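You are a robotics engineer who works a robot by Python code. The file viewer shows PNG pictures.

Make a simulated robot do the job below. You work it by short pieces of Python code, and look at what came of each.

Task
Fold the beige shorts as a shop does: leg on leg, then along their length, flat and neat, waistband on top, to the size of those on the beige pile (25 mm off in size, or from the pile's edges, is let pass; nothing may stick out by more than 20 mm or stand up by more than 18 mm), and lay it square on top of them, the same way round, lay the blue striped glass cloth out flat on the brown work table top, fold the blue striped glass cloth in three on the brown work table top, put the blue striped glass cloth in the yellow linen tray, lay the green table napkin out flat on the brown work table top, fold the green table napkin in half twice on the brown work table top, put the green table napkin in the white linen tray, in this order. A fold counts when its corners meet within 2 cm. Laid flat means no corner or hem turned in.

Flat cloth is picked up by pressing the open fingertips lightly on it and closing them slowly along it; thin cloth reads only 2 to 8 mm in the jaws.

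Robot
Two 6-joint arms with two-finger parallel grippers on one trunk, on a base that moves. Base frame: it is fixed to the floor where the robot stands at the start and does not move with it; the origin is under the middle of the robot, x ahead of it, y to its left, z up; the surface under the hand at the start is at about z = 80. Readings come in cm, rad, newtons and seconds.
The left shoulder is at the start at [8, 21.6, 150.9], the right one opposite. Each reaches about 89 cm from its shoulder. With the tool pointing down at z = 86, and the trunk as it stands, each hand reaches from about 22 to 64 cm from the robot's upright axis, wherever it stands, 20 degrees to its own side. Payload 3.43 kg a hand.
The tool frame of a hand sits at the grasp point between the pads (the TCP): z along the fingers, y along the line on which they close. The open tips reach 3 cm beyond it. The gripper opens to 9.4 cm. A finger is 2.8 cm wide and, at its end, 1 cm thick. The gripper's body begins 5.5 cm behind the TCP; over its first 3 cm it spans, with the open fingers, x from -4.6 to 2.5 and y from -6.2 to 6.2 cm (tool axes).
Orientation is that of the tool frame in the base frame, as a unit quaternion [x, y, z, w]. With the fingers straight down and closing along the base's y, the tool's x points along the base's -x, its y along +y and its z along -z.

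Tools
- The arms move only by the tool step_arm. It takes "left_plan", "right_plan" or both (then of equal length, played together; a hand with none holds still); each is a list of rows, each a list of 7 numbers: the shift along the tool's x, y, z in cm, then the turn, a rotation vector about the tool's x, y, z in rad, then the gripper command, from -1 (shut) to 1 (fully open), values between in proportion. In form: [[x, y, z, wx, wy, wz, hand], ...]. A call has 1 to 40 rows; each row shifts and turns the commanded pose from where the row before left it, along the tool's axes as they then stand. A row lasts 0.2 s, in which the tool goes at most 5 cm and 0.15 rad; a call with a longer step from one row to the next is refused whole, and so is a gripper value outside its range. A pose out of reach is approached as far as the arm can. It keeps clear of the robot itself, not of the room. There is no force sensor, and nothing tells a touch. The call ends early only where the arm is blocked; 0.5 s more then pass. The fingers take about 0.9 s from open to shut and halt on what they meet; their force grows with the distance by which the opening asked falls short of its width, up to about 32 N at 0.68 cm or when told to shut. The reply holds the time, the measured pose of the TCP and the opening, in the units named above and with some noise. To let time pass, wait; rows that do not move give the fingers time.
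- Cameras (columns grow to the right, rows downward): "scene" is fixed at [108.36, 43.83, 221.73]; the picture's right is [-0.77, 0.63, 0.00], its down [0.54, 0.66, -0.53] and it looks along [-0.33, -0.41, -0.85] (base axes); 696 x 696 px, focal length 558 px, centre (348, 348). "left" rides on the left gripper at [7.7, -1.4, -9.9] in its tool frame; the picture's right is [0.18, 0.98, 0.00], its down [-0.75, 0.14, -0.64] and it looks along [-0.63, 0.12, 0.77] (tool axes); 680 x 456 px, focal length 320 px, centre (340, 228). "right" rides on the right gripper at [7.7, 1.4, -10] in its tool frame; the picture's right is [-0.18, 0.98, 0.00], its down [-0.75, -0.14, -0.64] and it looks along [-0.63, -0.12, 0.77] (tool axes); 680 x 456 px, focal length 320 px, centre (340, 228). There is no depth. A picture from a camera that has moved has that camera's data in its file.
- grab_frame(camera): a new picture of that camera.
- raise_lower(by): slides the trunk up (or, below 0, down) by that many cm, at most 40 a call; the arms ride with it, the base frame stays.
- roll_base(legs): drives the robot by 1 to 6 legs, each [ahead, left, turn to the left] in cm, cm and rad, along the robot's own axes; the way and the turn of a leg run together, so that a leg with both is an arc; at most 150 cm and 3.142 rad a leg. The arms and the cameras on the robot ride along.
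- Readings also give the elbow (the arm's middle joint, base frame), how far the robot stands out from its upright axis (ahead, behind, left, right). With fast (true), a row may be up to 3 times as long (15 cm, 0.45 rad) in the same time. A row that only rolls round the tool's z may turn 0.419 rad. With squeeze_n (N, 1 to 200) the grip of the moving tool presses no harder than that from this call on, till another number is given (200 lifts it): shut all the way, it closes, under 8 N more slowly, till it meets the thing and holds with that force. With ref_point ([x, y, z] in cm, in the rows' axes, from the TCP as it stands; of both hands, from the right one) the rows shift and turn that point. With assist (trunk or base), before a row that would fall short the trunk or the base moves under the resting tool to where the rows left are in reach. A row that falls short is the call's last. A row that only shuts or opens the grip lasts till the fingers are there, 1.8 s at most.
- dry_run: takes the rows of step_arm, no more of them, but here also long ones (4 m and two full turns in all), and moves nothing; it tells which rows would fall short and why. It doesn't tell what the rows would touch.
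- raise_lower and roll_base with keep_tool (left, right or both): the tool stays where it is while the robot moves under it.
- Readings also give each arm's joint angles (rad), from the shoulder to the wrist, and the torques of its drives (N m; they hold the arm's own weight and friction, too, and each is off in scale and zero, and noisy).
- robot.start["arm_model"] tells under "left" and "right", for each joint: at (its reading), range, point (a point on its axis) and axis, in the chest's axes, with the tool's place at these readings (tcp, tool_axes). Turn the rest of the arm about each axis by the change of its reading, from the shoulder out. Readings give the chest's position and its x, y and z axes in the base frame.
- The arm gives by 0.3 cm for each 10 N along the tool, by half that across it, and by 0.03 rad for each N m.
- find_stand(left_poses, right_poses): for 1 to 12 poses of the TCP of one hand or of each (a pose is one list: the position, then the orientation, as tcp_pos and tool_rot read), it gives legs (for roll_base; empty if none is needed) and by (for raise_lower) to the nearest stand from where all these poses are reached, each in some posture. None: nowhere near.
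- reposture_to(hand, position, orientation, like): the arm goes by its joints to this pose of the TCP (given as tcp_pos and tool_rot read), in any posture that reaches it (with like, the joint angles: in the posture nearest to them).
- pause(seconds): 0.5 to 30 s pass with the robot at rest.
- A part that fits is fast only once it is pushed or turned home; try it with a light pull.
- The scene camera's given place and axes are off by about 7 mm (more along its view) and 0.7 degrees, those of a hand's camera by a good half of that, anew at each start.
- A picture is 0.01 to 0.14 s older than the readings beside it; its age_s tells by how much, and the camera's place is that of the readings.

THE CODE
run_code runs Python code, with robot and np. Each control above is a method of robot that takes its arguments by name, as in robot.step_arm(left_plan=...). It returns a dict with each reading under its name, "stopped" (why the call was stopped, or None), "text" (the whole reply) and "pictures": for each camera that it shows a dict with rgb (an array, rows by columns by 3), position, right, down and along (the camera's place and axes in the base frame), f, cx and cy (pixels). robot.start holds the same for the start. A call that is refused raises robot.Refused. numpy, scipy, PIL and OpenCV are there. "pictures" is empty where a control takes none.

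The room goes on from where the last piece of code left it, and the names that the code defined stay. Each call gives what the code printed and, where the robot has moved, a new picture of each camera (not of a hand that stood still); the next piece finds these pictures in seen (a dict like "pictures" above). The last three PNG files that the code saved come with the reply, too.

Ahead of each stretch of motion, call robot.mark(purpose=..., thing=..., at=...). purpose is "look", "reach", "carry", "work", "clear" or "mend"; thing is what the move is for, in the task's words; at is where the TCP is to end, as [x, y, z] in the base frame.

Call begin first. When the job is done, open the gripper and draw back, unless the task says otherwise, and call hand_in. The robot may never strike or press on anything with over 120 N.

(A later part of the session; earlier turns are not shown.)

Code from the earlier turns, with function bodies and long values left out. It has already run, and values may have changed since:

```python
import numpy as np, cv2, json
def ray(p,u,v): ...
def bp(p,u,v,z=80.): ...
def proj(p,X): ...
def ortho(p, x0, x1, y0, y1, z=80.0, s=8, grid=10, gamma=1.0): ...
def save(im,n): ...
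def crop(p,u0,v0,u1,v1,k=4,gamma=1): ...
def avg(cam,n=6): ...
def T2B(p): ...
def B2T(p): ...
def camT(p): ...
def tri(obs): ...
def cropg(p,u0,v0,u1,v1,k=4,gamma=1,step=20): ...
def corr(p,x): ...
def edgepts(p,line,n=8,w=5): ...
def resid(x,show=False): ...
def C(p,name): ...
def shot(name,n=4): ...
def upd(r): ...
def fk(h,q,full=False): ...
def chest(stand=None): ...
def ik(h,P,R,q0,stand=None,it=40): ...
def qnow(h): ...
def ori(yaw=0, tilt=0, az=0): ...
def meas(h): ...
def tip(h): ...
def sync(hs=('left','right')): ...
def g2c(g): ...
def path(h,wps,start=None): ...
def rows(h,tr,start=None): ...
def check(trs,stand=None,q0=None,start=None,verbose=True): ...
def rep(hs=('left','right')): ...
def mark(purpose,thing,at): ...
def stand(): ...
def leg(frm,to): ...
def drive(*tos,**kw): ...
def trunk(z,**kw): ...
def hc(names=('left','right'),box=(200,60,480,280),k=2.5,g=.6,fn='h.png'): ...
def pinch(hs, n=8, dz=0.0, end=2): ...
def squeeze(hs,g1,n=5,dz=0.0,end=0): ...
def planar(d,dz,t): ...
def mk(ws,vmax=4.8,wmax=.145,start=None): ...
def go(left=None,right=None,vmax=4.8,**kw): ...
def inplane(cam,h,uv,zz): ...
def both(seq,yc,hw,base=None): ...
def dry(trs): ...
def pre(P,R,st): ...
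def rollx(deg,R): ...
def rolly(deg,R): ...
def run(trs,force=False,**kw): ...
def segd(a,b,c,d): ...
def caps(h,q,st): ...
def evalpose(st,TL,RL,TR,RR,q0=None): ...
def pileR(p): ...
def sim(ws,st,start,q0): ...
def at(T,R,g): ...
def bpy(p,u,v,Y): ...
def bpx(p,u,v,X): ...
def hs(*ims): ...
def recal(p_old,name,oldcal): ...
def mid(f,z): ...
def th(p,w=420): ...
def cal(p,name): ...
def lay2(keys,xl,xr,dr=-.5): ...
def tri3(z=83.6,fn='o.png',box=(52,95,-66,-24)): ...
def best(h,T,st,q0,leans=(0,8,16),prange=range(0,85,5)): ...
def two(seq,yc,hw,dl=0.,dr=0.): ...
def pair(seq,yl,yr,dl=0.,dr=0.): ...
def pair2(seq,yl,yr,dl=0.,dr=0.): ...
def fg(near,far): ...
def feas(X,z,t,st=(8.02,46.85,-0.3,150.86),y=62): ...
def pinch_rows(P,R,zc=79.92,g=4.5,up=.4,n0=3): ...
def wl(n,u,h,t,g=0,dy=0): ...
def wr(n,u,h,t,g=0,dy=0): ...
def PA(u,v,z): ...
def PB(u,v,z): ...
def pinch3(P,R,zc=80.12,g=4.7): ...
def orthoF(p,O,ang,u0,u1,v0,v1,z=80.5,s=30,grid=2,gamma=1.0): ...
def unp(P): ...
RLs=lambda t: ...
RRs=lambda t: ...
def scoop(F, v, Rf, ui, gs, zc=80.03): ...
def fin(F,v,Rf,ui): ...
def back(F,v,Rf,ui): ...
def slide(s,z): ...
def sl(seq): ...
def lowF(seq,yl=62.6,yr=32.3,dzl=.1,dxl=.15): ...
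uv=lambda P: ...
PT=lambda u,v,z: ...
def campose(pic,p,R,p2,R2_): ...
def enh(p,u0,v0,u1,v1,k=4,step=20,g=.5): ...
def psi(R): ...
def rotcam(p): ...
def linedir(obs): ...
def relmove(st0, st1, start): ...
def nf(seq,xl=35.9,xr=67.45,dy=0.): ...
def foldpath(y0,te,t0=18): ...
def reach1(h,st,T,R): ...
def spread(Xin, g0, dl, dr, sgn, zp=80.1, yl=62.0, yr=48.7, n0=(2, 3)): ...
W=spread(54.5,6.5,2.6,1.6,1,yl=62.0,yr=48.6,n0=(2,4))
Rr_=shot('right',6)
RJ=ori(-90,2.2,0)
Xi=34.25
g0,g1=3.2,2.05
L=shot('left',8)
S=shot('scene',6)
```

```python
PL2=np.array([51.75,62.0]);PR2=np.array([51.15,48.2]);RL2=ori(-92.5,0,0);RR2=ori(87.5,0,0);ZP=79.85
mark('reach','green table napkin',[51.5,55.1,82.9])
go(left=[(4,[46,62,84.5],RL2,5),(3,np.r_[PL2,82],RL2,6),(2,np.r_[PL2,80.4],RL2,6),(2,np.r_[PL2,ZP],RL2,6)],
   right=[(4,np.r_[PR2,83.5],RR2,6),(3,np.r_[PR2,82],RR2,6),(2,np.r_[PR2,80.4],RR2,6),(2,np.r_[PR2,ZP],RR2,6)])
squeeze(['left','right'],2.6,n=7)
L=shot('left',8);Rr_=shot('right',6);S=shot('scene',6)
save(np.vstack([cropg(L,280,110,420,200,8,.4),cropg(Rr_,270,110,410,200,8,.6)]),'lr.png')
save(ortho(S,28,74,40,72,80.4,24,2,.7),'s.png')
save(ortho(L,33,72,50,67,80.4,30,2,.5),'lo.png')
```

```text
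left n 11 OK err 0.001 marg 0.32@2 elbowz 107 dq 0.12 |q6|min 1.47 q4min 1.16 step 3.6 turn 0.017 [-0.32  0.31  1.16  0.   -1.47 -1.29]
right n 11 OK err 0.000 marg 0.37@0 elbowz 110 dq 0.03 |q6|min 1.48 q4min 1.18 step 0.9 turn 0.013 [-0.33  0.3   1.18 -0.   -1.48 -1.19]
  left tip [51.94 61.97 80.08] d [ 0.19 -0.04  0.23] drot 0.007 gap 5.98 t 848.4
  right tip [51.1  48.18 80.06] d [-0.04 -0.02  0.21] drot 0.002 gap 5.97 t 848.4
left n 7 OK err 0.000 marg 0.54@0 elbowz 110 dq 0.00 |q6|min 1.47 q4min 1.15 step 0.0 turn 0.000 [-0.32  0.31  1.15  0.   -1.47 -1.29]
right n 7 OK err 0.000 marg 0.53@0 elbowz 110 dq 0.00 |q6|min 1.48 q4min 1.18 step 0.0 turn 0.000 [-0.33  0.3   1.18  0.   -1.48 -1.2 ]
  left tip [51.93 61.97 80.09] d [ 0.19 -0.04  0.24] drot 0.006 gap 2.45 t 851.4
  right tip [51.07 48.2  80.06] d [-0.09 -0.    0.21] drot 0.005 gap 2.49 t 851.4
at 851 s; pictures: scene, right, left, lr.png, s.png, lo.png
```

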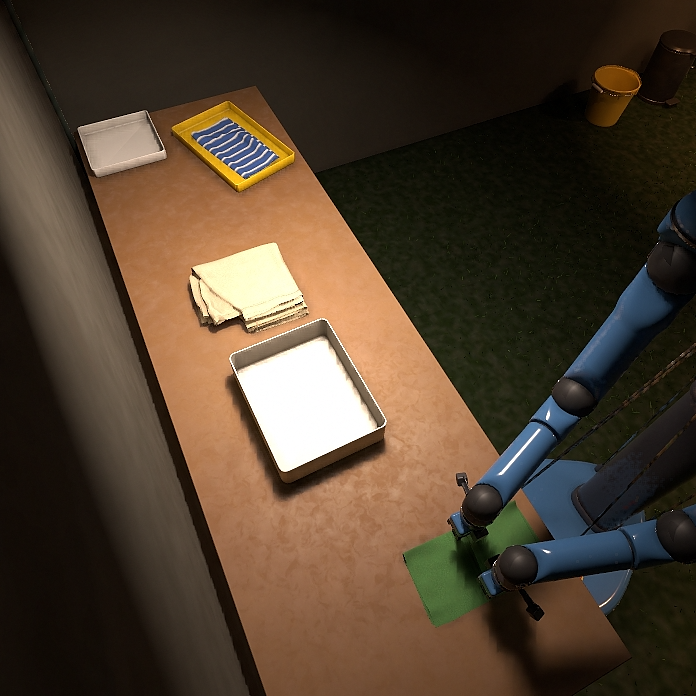

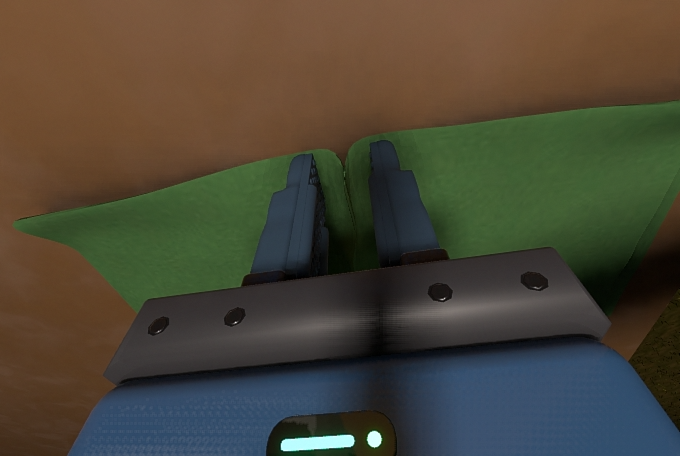

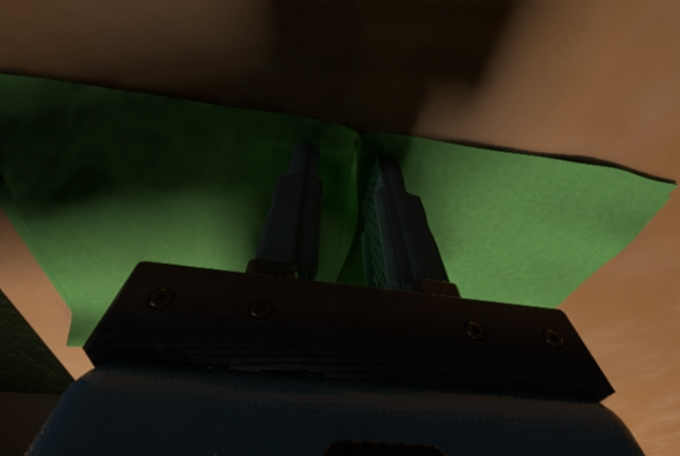

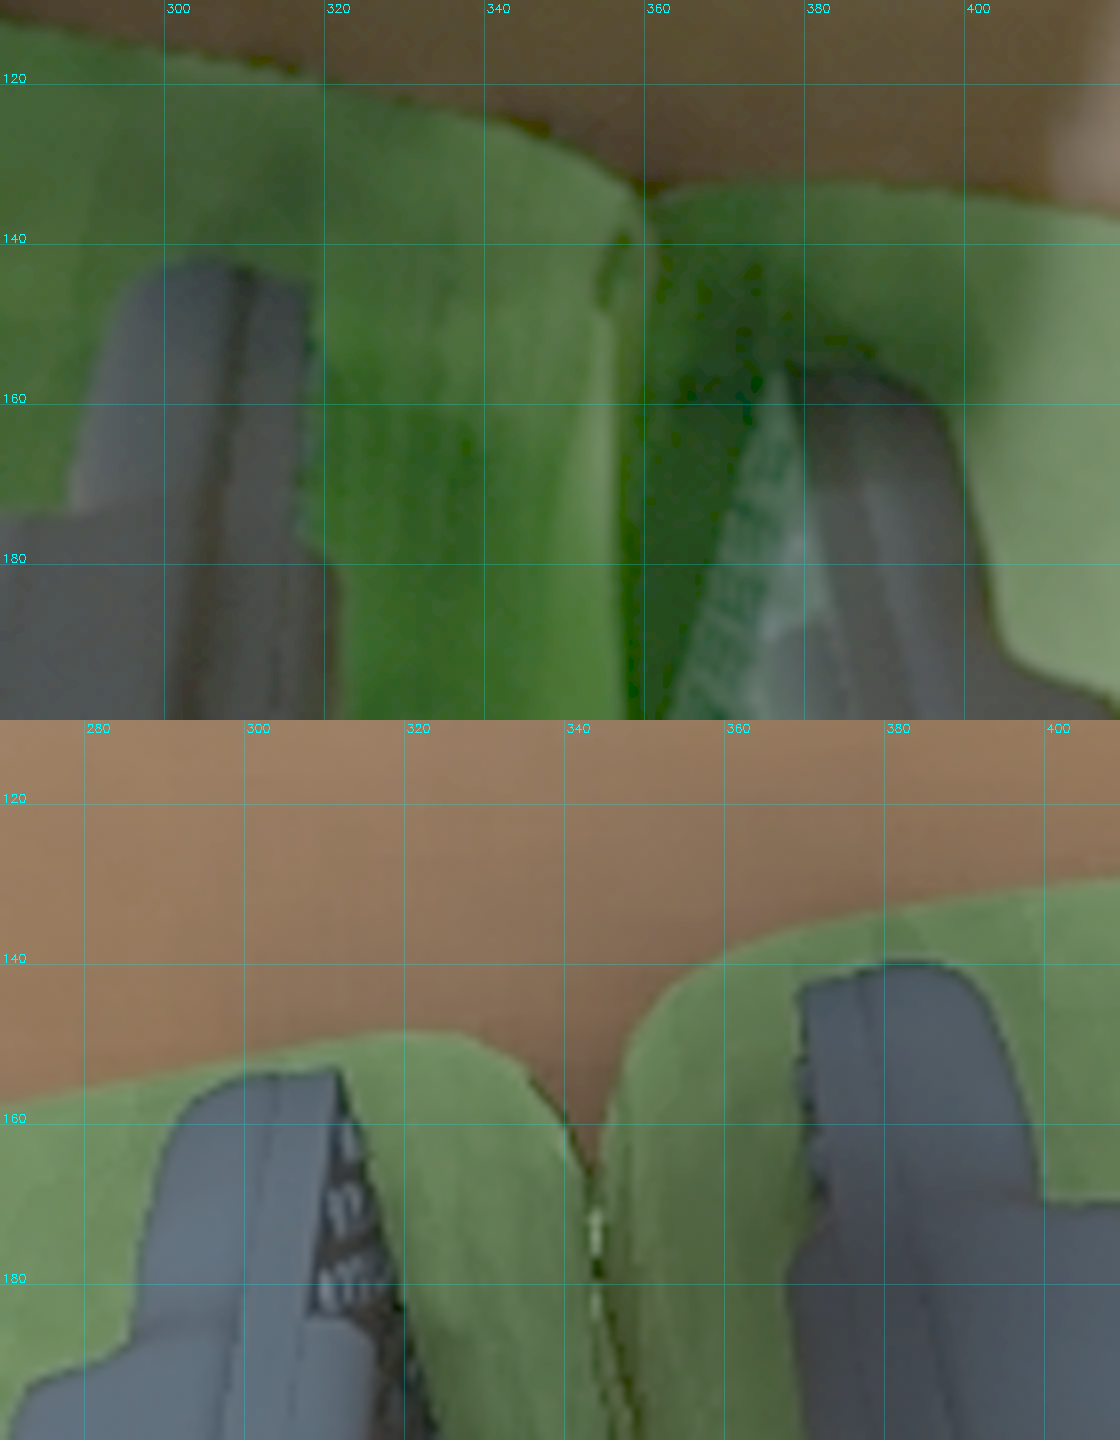

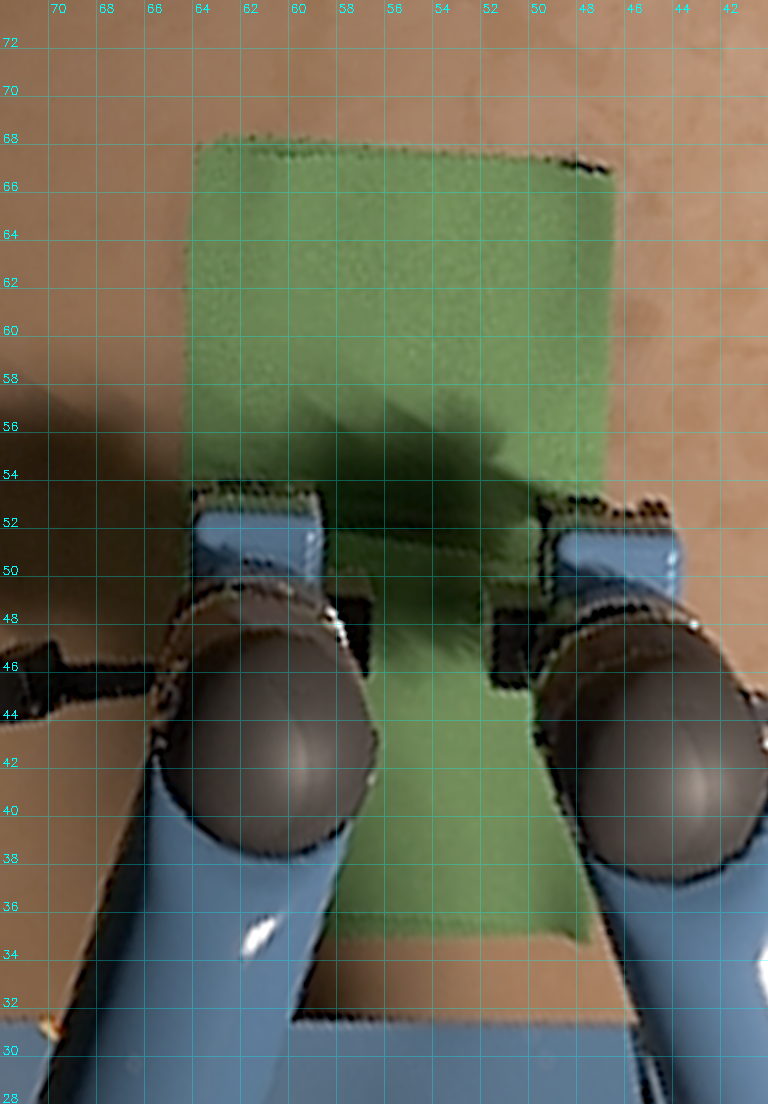

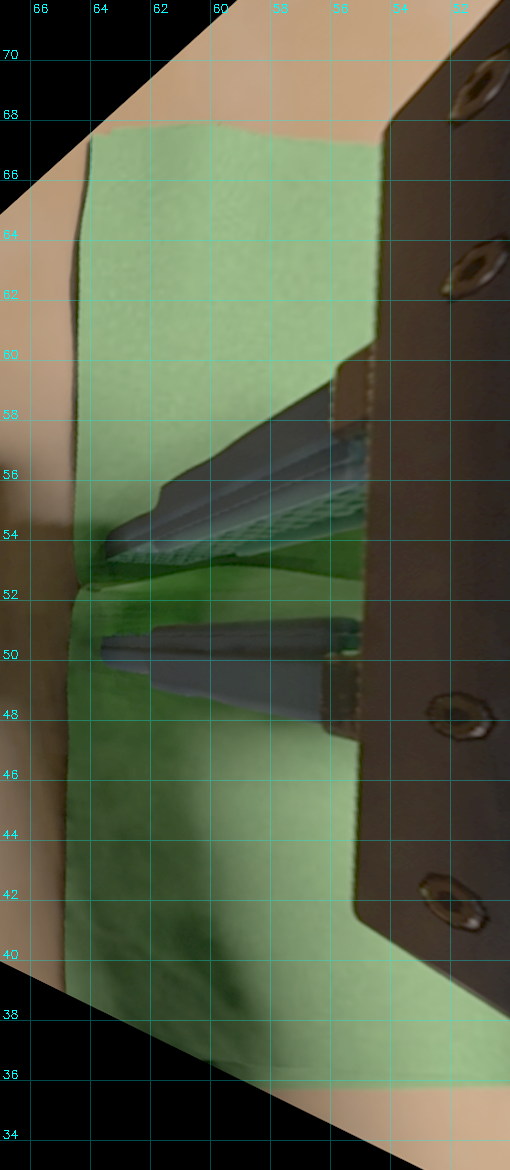

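```python
go(left=[(2,np.r_[PL2,79.68],RL2,2.6)],right=[(2,np.r_[PR2,79.68],RR2,2.6)])
squeeze(['left','right'],1.4,n=3)
L=shot('left',8);Rr_=shot('right',6);S=shot('scene',6)
save(np.vstack([cropg(L,280,110,420,200,8,.4),cropg(Rr_,270,110,410,200,8,.6)]),'lr.png')
save(ortho(S,28,74,40,72,80.4,24,2,.7),'s.png')
save(ortho(L,33,72,50,67,80.4,30,2,.5),'lo.png')
```

```text
left n 2 OK err 0.000 marg 0.54@0 elbowz 110 dq 0.00 |q6|min 1.47 q4min 1.15 step 0.1 turn 0.000 [-0.32  0.32  1.15  0.   -1.47 -1.29]
right n 2 OK err 0.000 marg 0.53@0 elbowz 110 dq 0.00 |q6|min 1.47 q4min 1.17 step 0.1 turn 0.000 [-0.33  0.3   1.17  0.   -1.47 -1.2 ]
  left tip [51.92 62.07 80.25] d [0.17 0.06 0.57] drot 0.005 gap 2.56 t 852.2
  right tip [51.1  48.17 80.06] d [-0.05 -0.03  0.38] drot 0.004 gap 2.58 t 852.2
left n 3 OK err 0.000 marg 0.54@0 elbowz 110 dq 0.00 |q6|min 1.47 q4min 1.14 step 0.0 turn 0.000 [-0.32  0.32  1.14  0.   -1.47 -1.29]
right n 3 OK err 0.000 marg 0.53@0 elbowz 110 dq 0.00 |q6|min 1.47 q4min 1.17 step 0.0 turn 0.000 [-0.33  0.3   1.17  0.   -1.47 -1.2 ]
  left tip [52.   61.97 80.04] d [ 0.24 -0.05  0.36] drot 0.007 gap 1.36 t 853.7
  right tip [51.24 48.24 80.11] d [0.07 0.06 0.43] drot 0.009 gap 1.43 t 853.7
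at 854 s; pictures: scene, right, left, lr.png, s.png, lo.png
```

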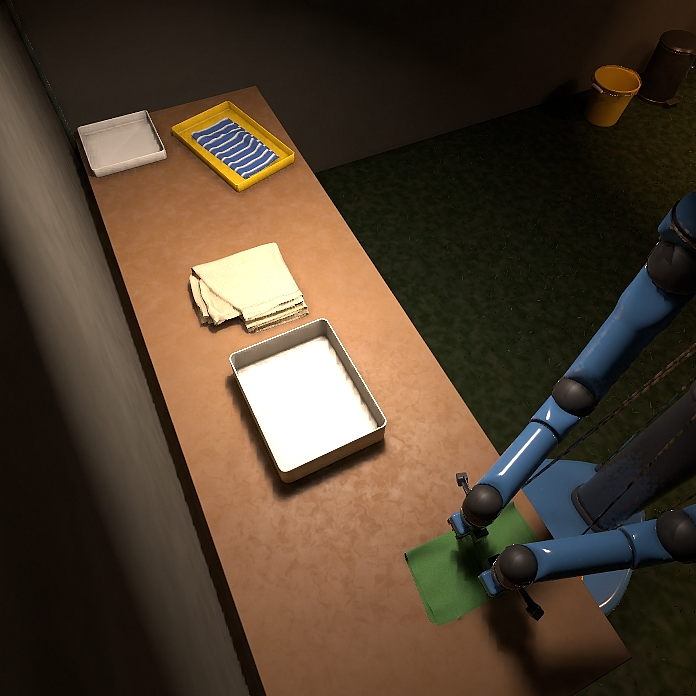

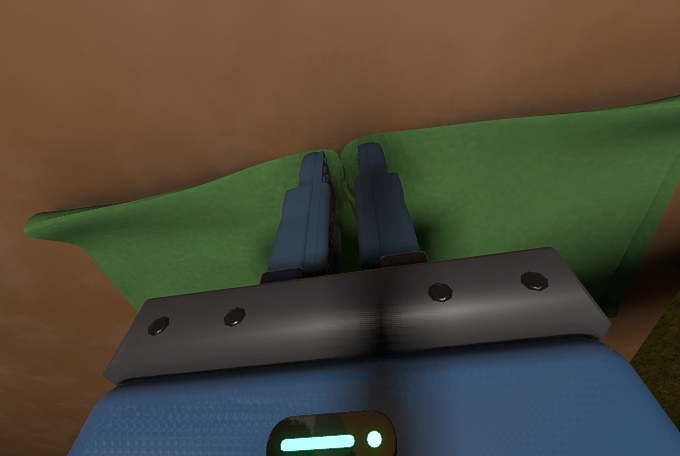

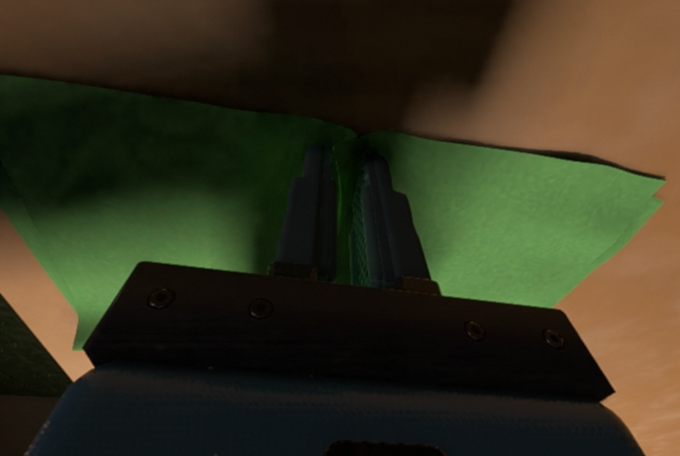

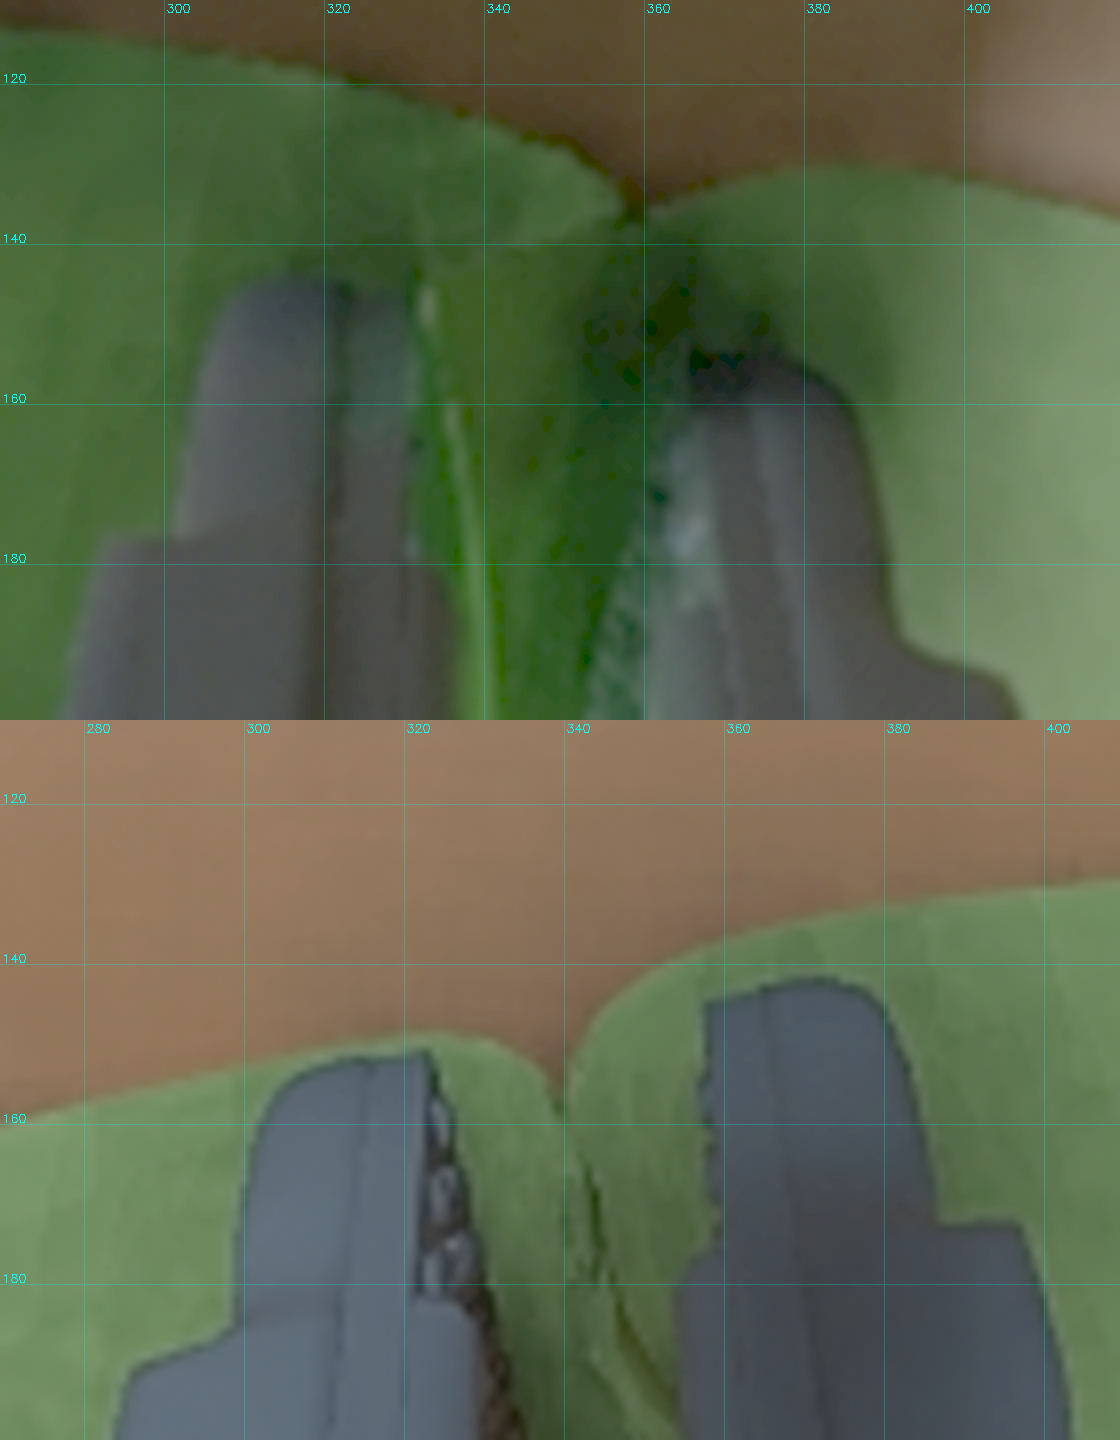

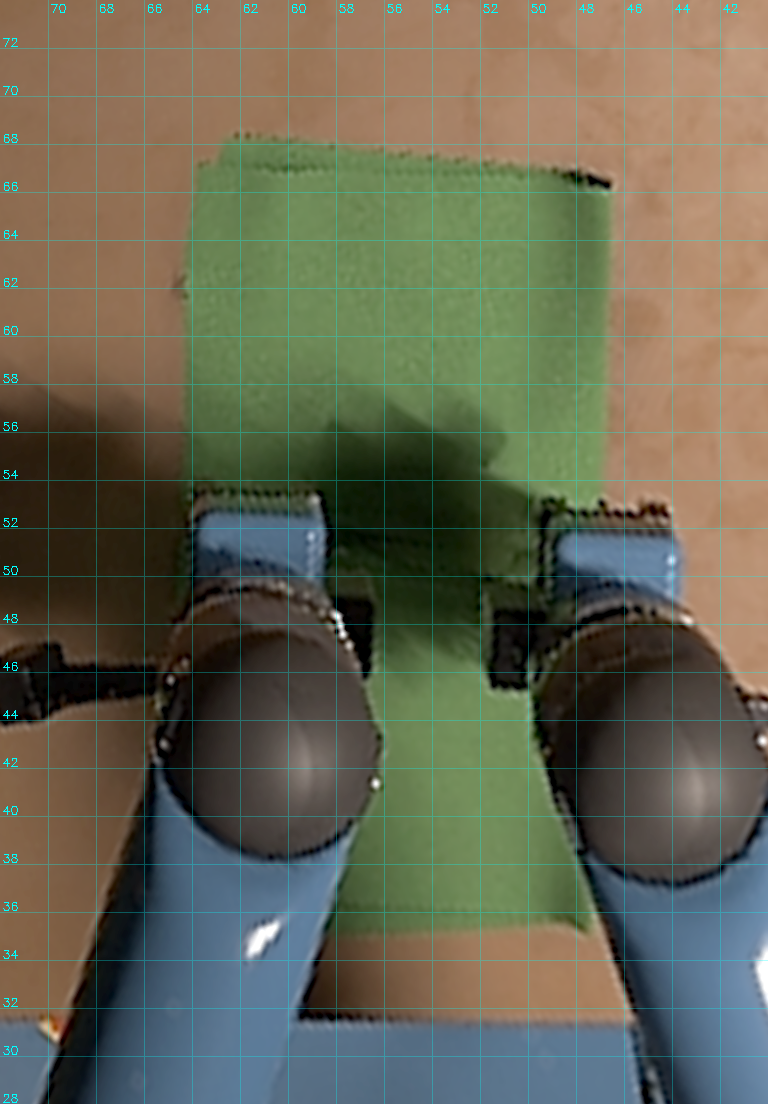

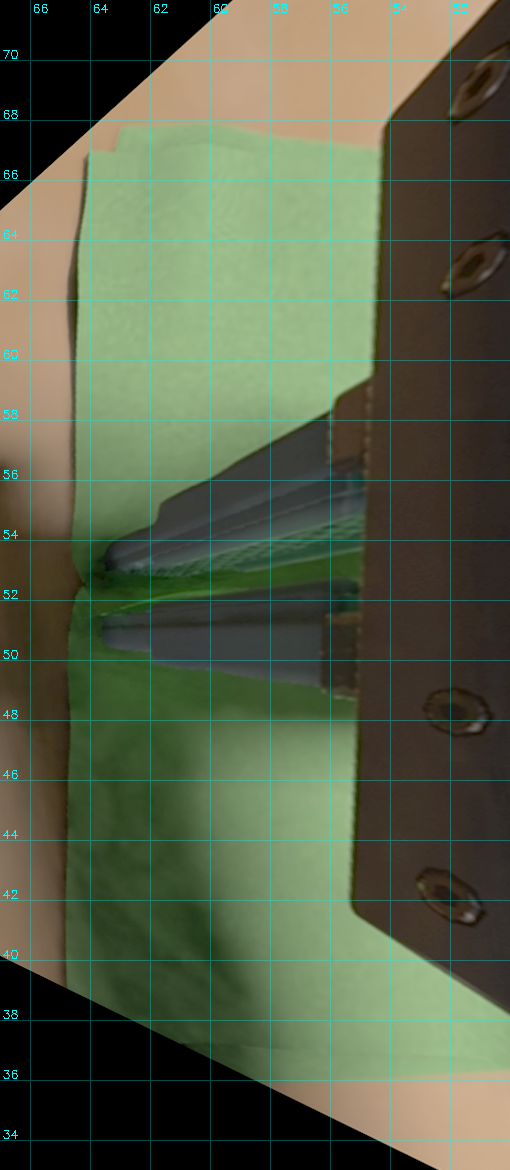

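```python
squeeze(['left','right'],0.6,n=2)
go(left=[(1,np.r_[PL2,79.7],RL2,0),(2,np.r_[PL2,79.75],RL2,0),(4,np.r_[PL2,82.5],RL2,0)],right=[(1,np.r_[PR2,79.7],RR2,0),(2,np.r_[PR2,79.75],RR2,0),(4,np.r_[PR2,82.5],RR2,0)])
L=shot('left',8);Rr_=shot('right',6);S=shot('scene',6)
save(np.vstack([cropg(L,250,80,450,200,6,.4),cropg(Rr_,240,80,440,200,6,.6)]),'lr.png')
save(ortho(S,28,74,40,72,80.4,24,2,.7),'s.png')
```

```text
left n 2 OK err 0.000 marg 0.54@0 elbowz 110 dq 0.00 |q6|min 1.47 q4min 1.15 step 0.0 turn 0.000 [-0.32  0.32  1.15  0.   -1.47 -1.29]
right n 2 OK err 0.001 marg 0.53@0 elbowz 110 dq 0.00 |q6|min 1.47 q4min 1.17 step 0.0 turn 0.000 [-0.33  0.3   1.17  0.   -1.47 -1.2 ]
  left tip [52.03 61.89 80.15] d [ 0.27 -0.1   0.47] drot 0.004 gap 0.57 t 855.1
  right tip [51.29 48.23 80.11] d [0.13 0.02 0.43] drot 0.004 gap 0.65 t 855.1
left n 7 OK err 0.001 marg 0.45@6 elbowz 110 dq 0.04 |q6|min 1.47 q4min 1.15 step 0.9 turn 0.000 [-0.32  0.3   1.26  0.   -1.56 -1.29]
right n 7 OK err 0.001 marg 0.44@6 elbowz 110 dq 0.04 |q6|min 1.47 q4min 1.17 step 0.9 turn 0.000 [-0.33  0.29  1.28  0.   -1.57 -1.2 ]
  left tip [51.88 61.96 82.51] d [ 0.15 -0.04  0.01] drot 0.007 gap 0.2 t 857.4
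  right tip [51.13 48.31 82.45] d [-0.02  0.13 -0.05] drot 0.004 gap 0.19 t 857.4
at 857 s; pictures: scene, right, left, lr.png, s.png
```

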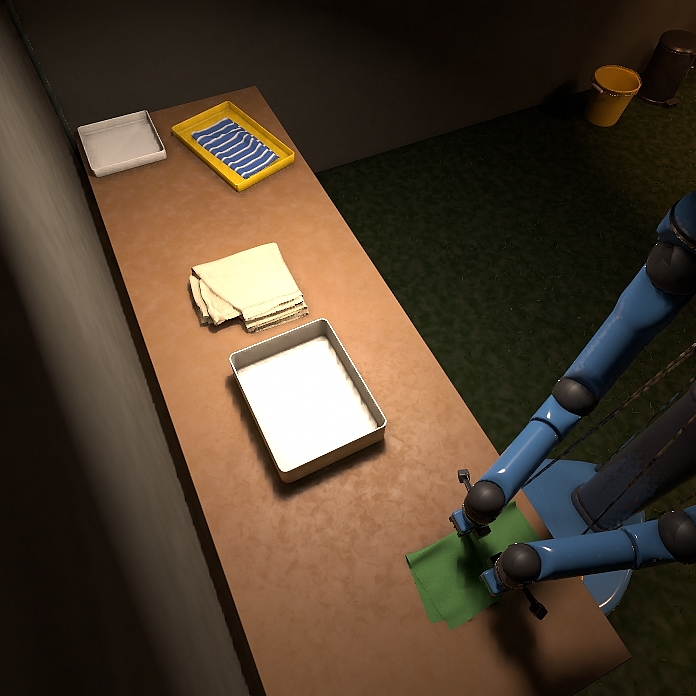

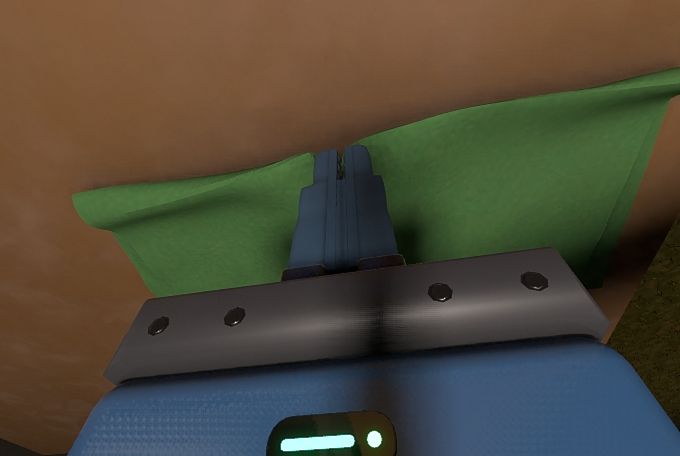

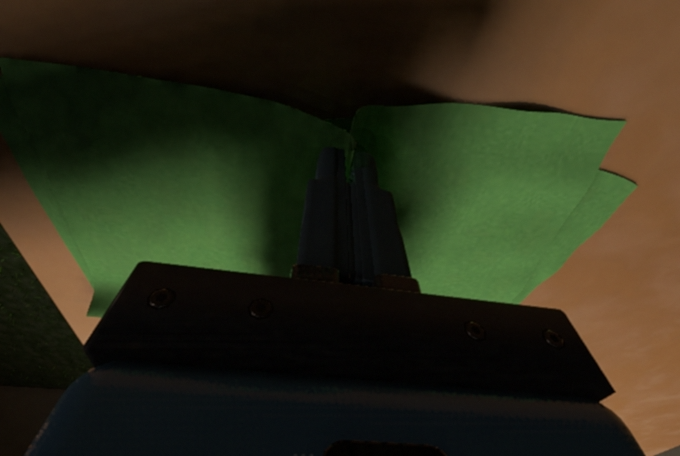

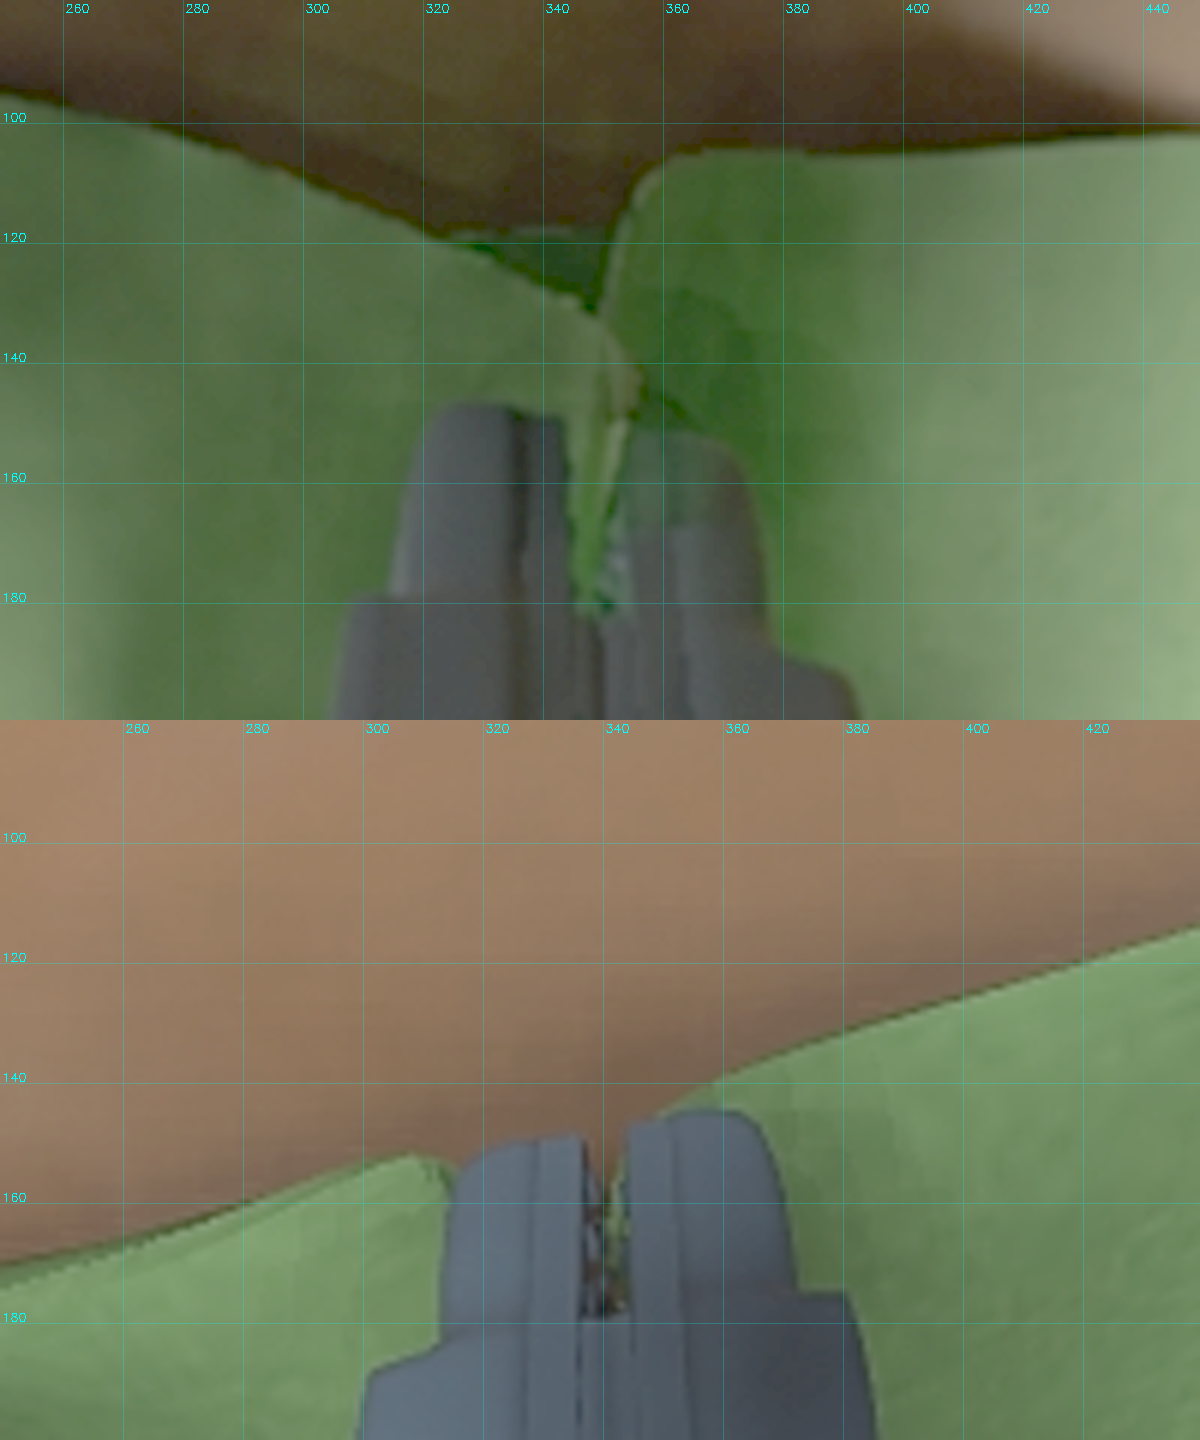

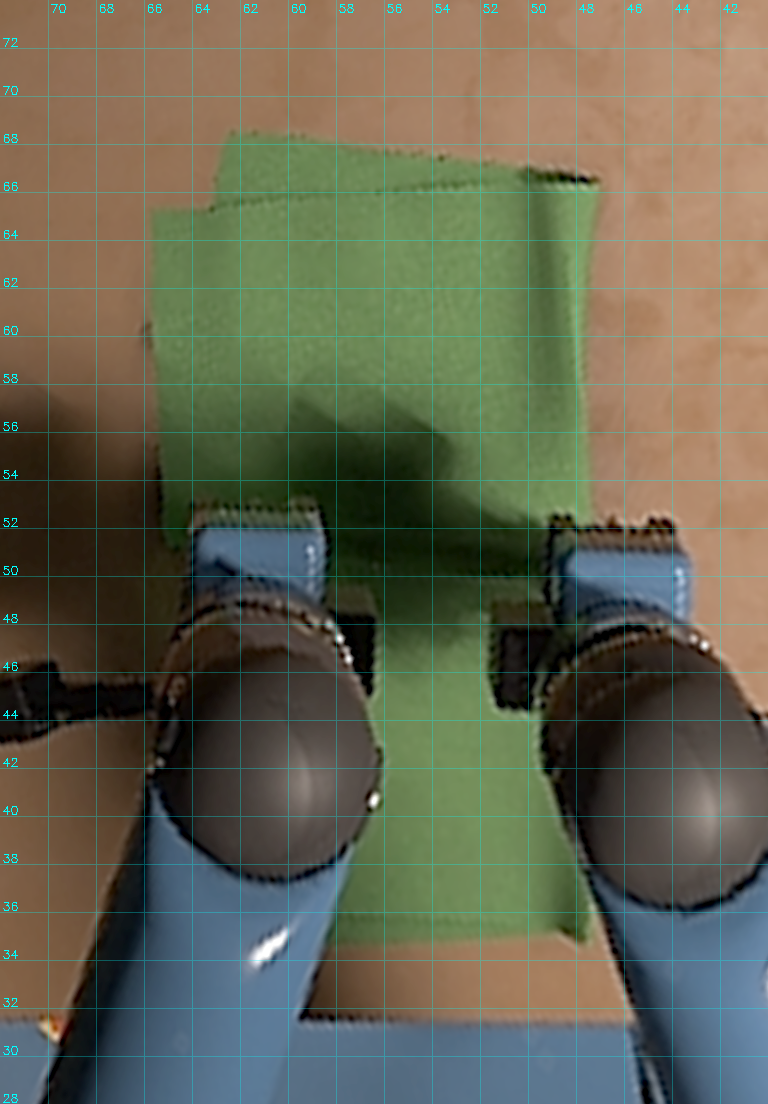

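```python
import inspect
ps=shot('scene',6);pl=shot('left',3);pr=shot('right',3)
save(ortho(ps,26,76,36,76,80.3,s=16,grid=5,gamma=.8),'a.png')
save(np.hstack([pl['rgb'],pr['rgb']]),'b.png')
save(ps['rgb'],'c.png')
rep();print(stand())
```

```text
left tip [51.88 61.96 82.51] d [ 0.15 -0.04  0.01] drot 0.007 gap 0.2 t 857.4
  right tip [51.13 48.31 82.45] d [-0.02  0.13 -0.05] drot 0.004 gap 0.19 t 857.4
[3.40997501e-01 5.49812543e+01 1.10372222e-04 1.43440000e+02]
at 857 s; pictures: a.png, b.png, c.png
```

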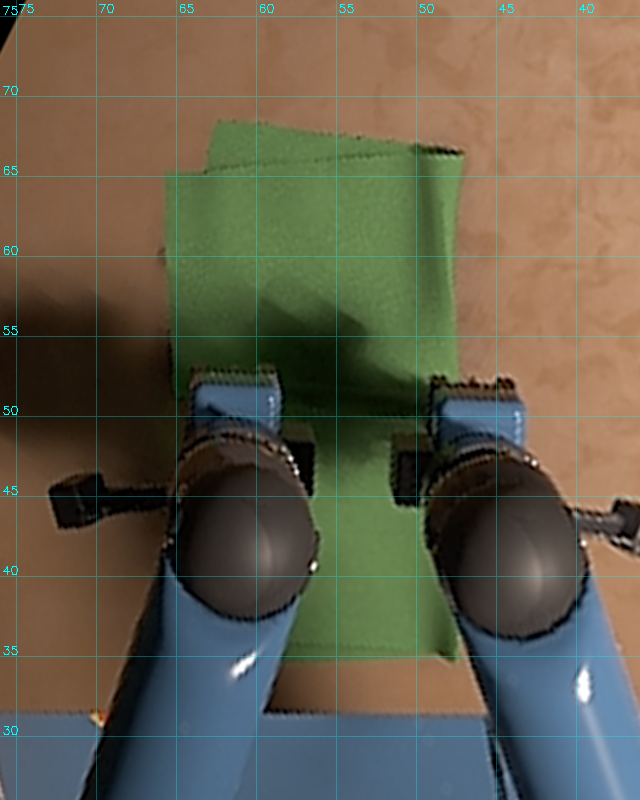

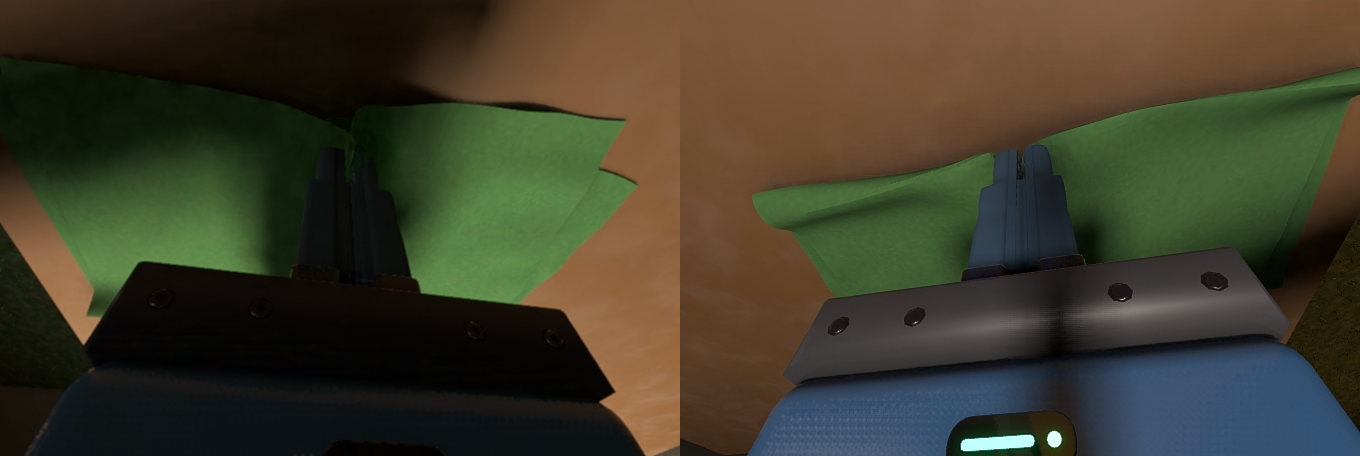

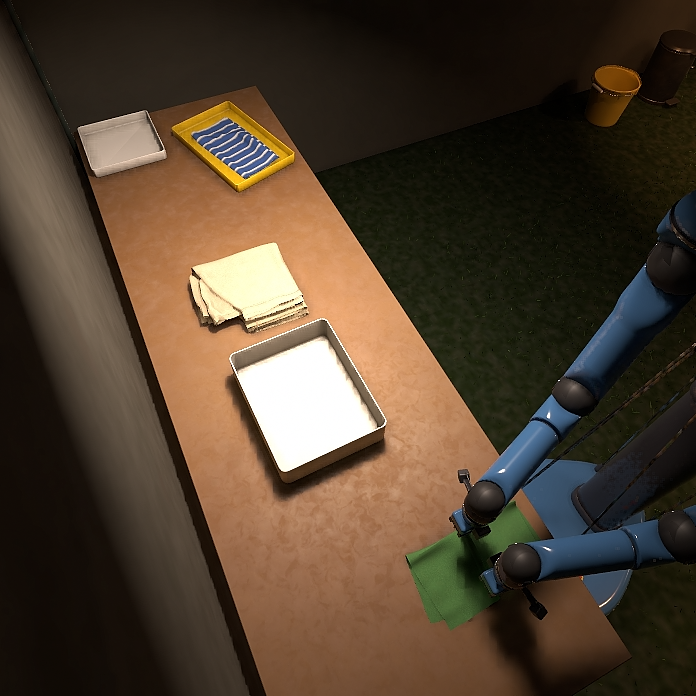

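```python
a=ortho(pl,30,72,52,70,80.3,s=18,grid=2,gamma=.6);b=ortho(pr,30,72,42,60,80.3,s=18,grid=2,gamma=.8)
save(np.hstack([a,b]),'a.png')
for X0 in (-12,-16,-20,-25):
  for tz in (132,138,144):
    s=''
    for (X,z,t) in ((28.2,80,88),(34.4,78,88),(27,104,60),(56,96,45),(40,80.1,0),(36,81.5,35)):
        o,cl=evalpose((X0,55.5,0,tz),[X,62.3,z],ori(-90,t,0),[X,48.7,z],ori(90,t,0))
        s+=' | %.2f %.2f cl%.1f'%(o['left'][0],o['right'][0],cl)
    print(X0,tz,s)
```

```text
-12 132  | 0.76 0.76 cl4.0 | 0.89 0.89 cl4.0 | -0.07 -0.07 cl4.0 | 0.65 0.65 cl4.0 | 0.17 0.17 cl4.0 | 0.58 0.58 cl4.0
-12 138  | 0.83 0.83 cl4.0 | 0.68 0.68 cl4.0 | 0.06 0.06 cl4.0 | 0.82 0.82 cl4.0 | 0.35 0.35 cl4.0 | 0.76 0.76 cl4.0
-12 144  | 0.45 0.45 cl4.0 | -0.46 -0.39 cl4.0 | 0.23 0.23 cl4.0 | 0.99 0.99 cl4.0 | 0.55 0.55 cl4.0 | 0.97 0.97 cl4.0
-16 132  | 0.82 0.82 cl4.0 | 0.83 0.83 cl4.0 | -0.01 -0.01 cl4.0 | 0.71 0.71 cl4.0 | 0.23 0.23 cl4.0 | 0.68 0.68 cl4.0
-16 138  | 0.84 0.84 cl4.0 | 0.59 0.59 cl4.0 | 0.12 0.12 cl4.0 | 0.87 0.88 cl4.0 | 0.41 0.41 cl4.0 | 0.86 0.86 cl4.0
-16 144  | 0.38 0.38 cl4.0 | -4.85 -4.87 cl4.3 | 0.28 0.28 cl4.0 | 0.94 0.94 cl4.0 | 0.54 0.54 cl4.0 | 1.07 1.07 cl4.0
-20 132  | 0.89 0.89 cl4.0 | 0.75 0.75 cl4.0 | 0.06 0.06 cl4.0 | 0.79 0.79 cl4.0 | 0.30 0.30 cl4.0 | 0.74 0.74 cl4.0
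-20 138  | 0.76 0.76 cl4.0 | 0.48 0.48 cl4.0 | 0.19 0.19 cl4.0 | 0.92 0.92 cl4.0 | 0.50 0.50 cl4.0 | 0.92 0.92 cl4.0
-20 144  | 0.27 0.27 cl4.0 | -8.91 -8.92 cl4.6 | 0.34 0.34 cl4.0 | 0.74 0.74 cl4.0 | 0.19 0.19 cl4.0 | 1.03 1.02 cl4.0
-25 132  | 0.85 0.85 cl4.0 | 0.65 0.65 cl4.0 | 0.18 0.18 cl4.0 | 0.76 0.76 cl4.0 | 0.45 0.45 cl4.0 | 0.78 0.78 cl4.0
-25 138  | 0.63 0.63 cl4.0 | 0.26 0.26 cl4.0 | 0.30 0.30 cl4.0 | 0.62 0.62 cl4.0 | -0.01 -0.01 cl4.0 | 0.96 0.96 cl4.0
-25 144  | -0.27 -0.28 cl4.0 | -13.72 -13.75 cl5.1 | 0.44 0.44 cl4.0 | 0.36 0.36 cl4.0 | -9.87 -9.88 cl5.8 | 0.84 0.84 cl4.0
at 857 s; pictures: a.png
```

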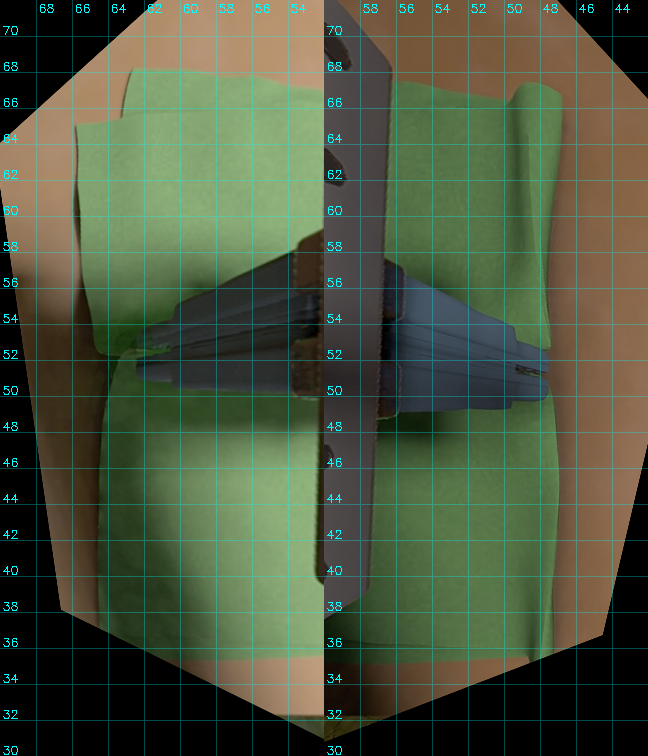

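```python
mark('mend','green table napkin',[51.5,55,86])
PLx,PRx=np.array([51.7,62.0]),np.array([51.2,48.3])
RL0,RR0=ori(-90,0,0),ori(90,0,0)
def relrows(P,R,R0):
    return [(4,np.r_[P,80.35],R,0),(1,np.r_[P,80.25],R,.6),(7,np.r_[P,80.2],R,6.0),(1,np.r_[P,80.22],R,6.0),(4,np.r_[P,85.],R0,6.0)]
go(left=relrows(PLx,RL2,RL0),right=relrows(PRx,RR2,RR0))
ps=shot('scene',6);pl=shot('left',3);pr=shot('right',3)
save(ortho(ps,26,76,36,76,80.3,s=16,grid=5,gamma=.8),'a.png')
a=ortho(pl,30,72,52,70,80.3,s=18,grid=2,gamma=.6);b=ortho(pr,30,72,42,60,80.3,s=18,grid=2,gamma=.8)
save(np.hstack([a,b]),'b.png')
```

```text
left n 17 OK err 0.001 marg 0.36@16 elbowz 110 dq 0.06 |q6|min 1.49 q4min 1.18 step 1.6 turn 0.013 [-0.32  0.29  1.36  0.   -1.65 -1.25]
right n 17 OK err 0.001 marg 0.35@16 elbowz 110 dq 0.06 |q6|min 1.49 q4min 1.20 step 1.6 turn 0.013 [-0.33  0.28  1.38 -0.   -1.65 -1.24]
  left tip [51.8  61.87 85.02] d [ 0.09 -0.13  0.02] drot 0.004 gap 6.06 t 866.4
  right tip [51.21 48.32 85.03] d [0.01 0.02 0.03] drot 0.004 gap 6.03 t 866.4
at 866 s; pictures: scene, right, left, a.png, b.png
```

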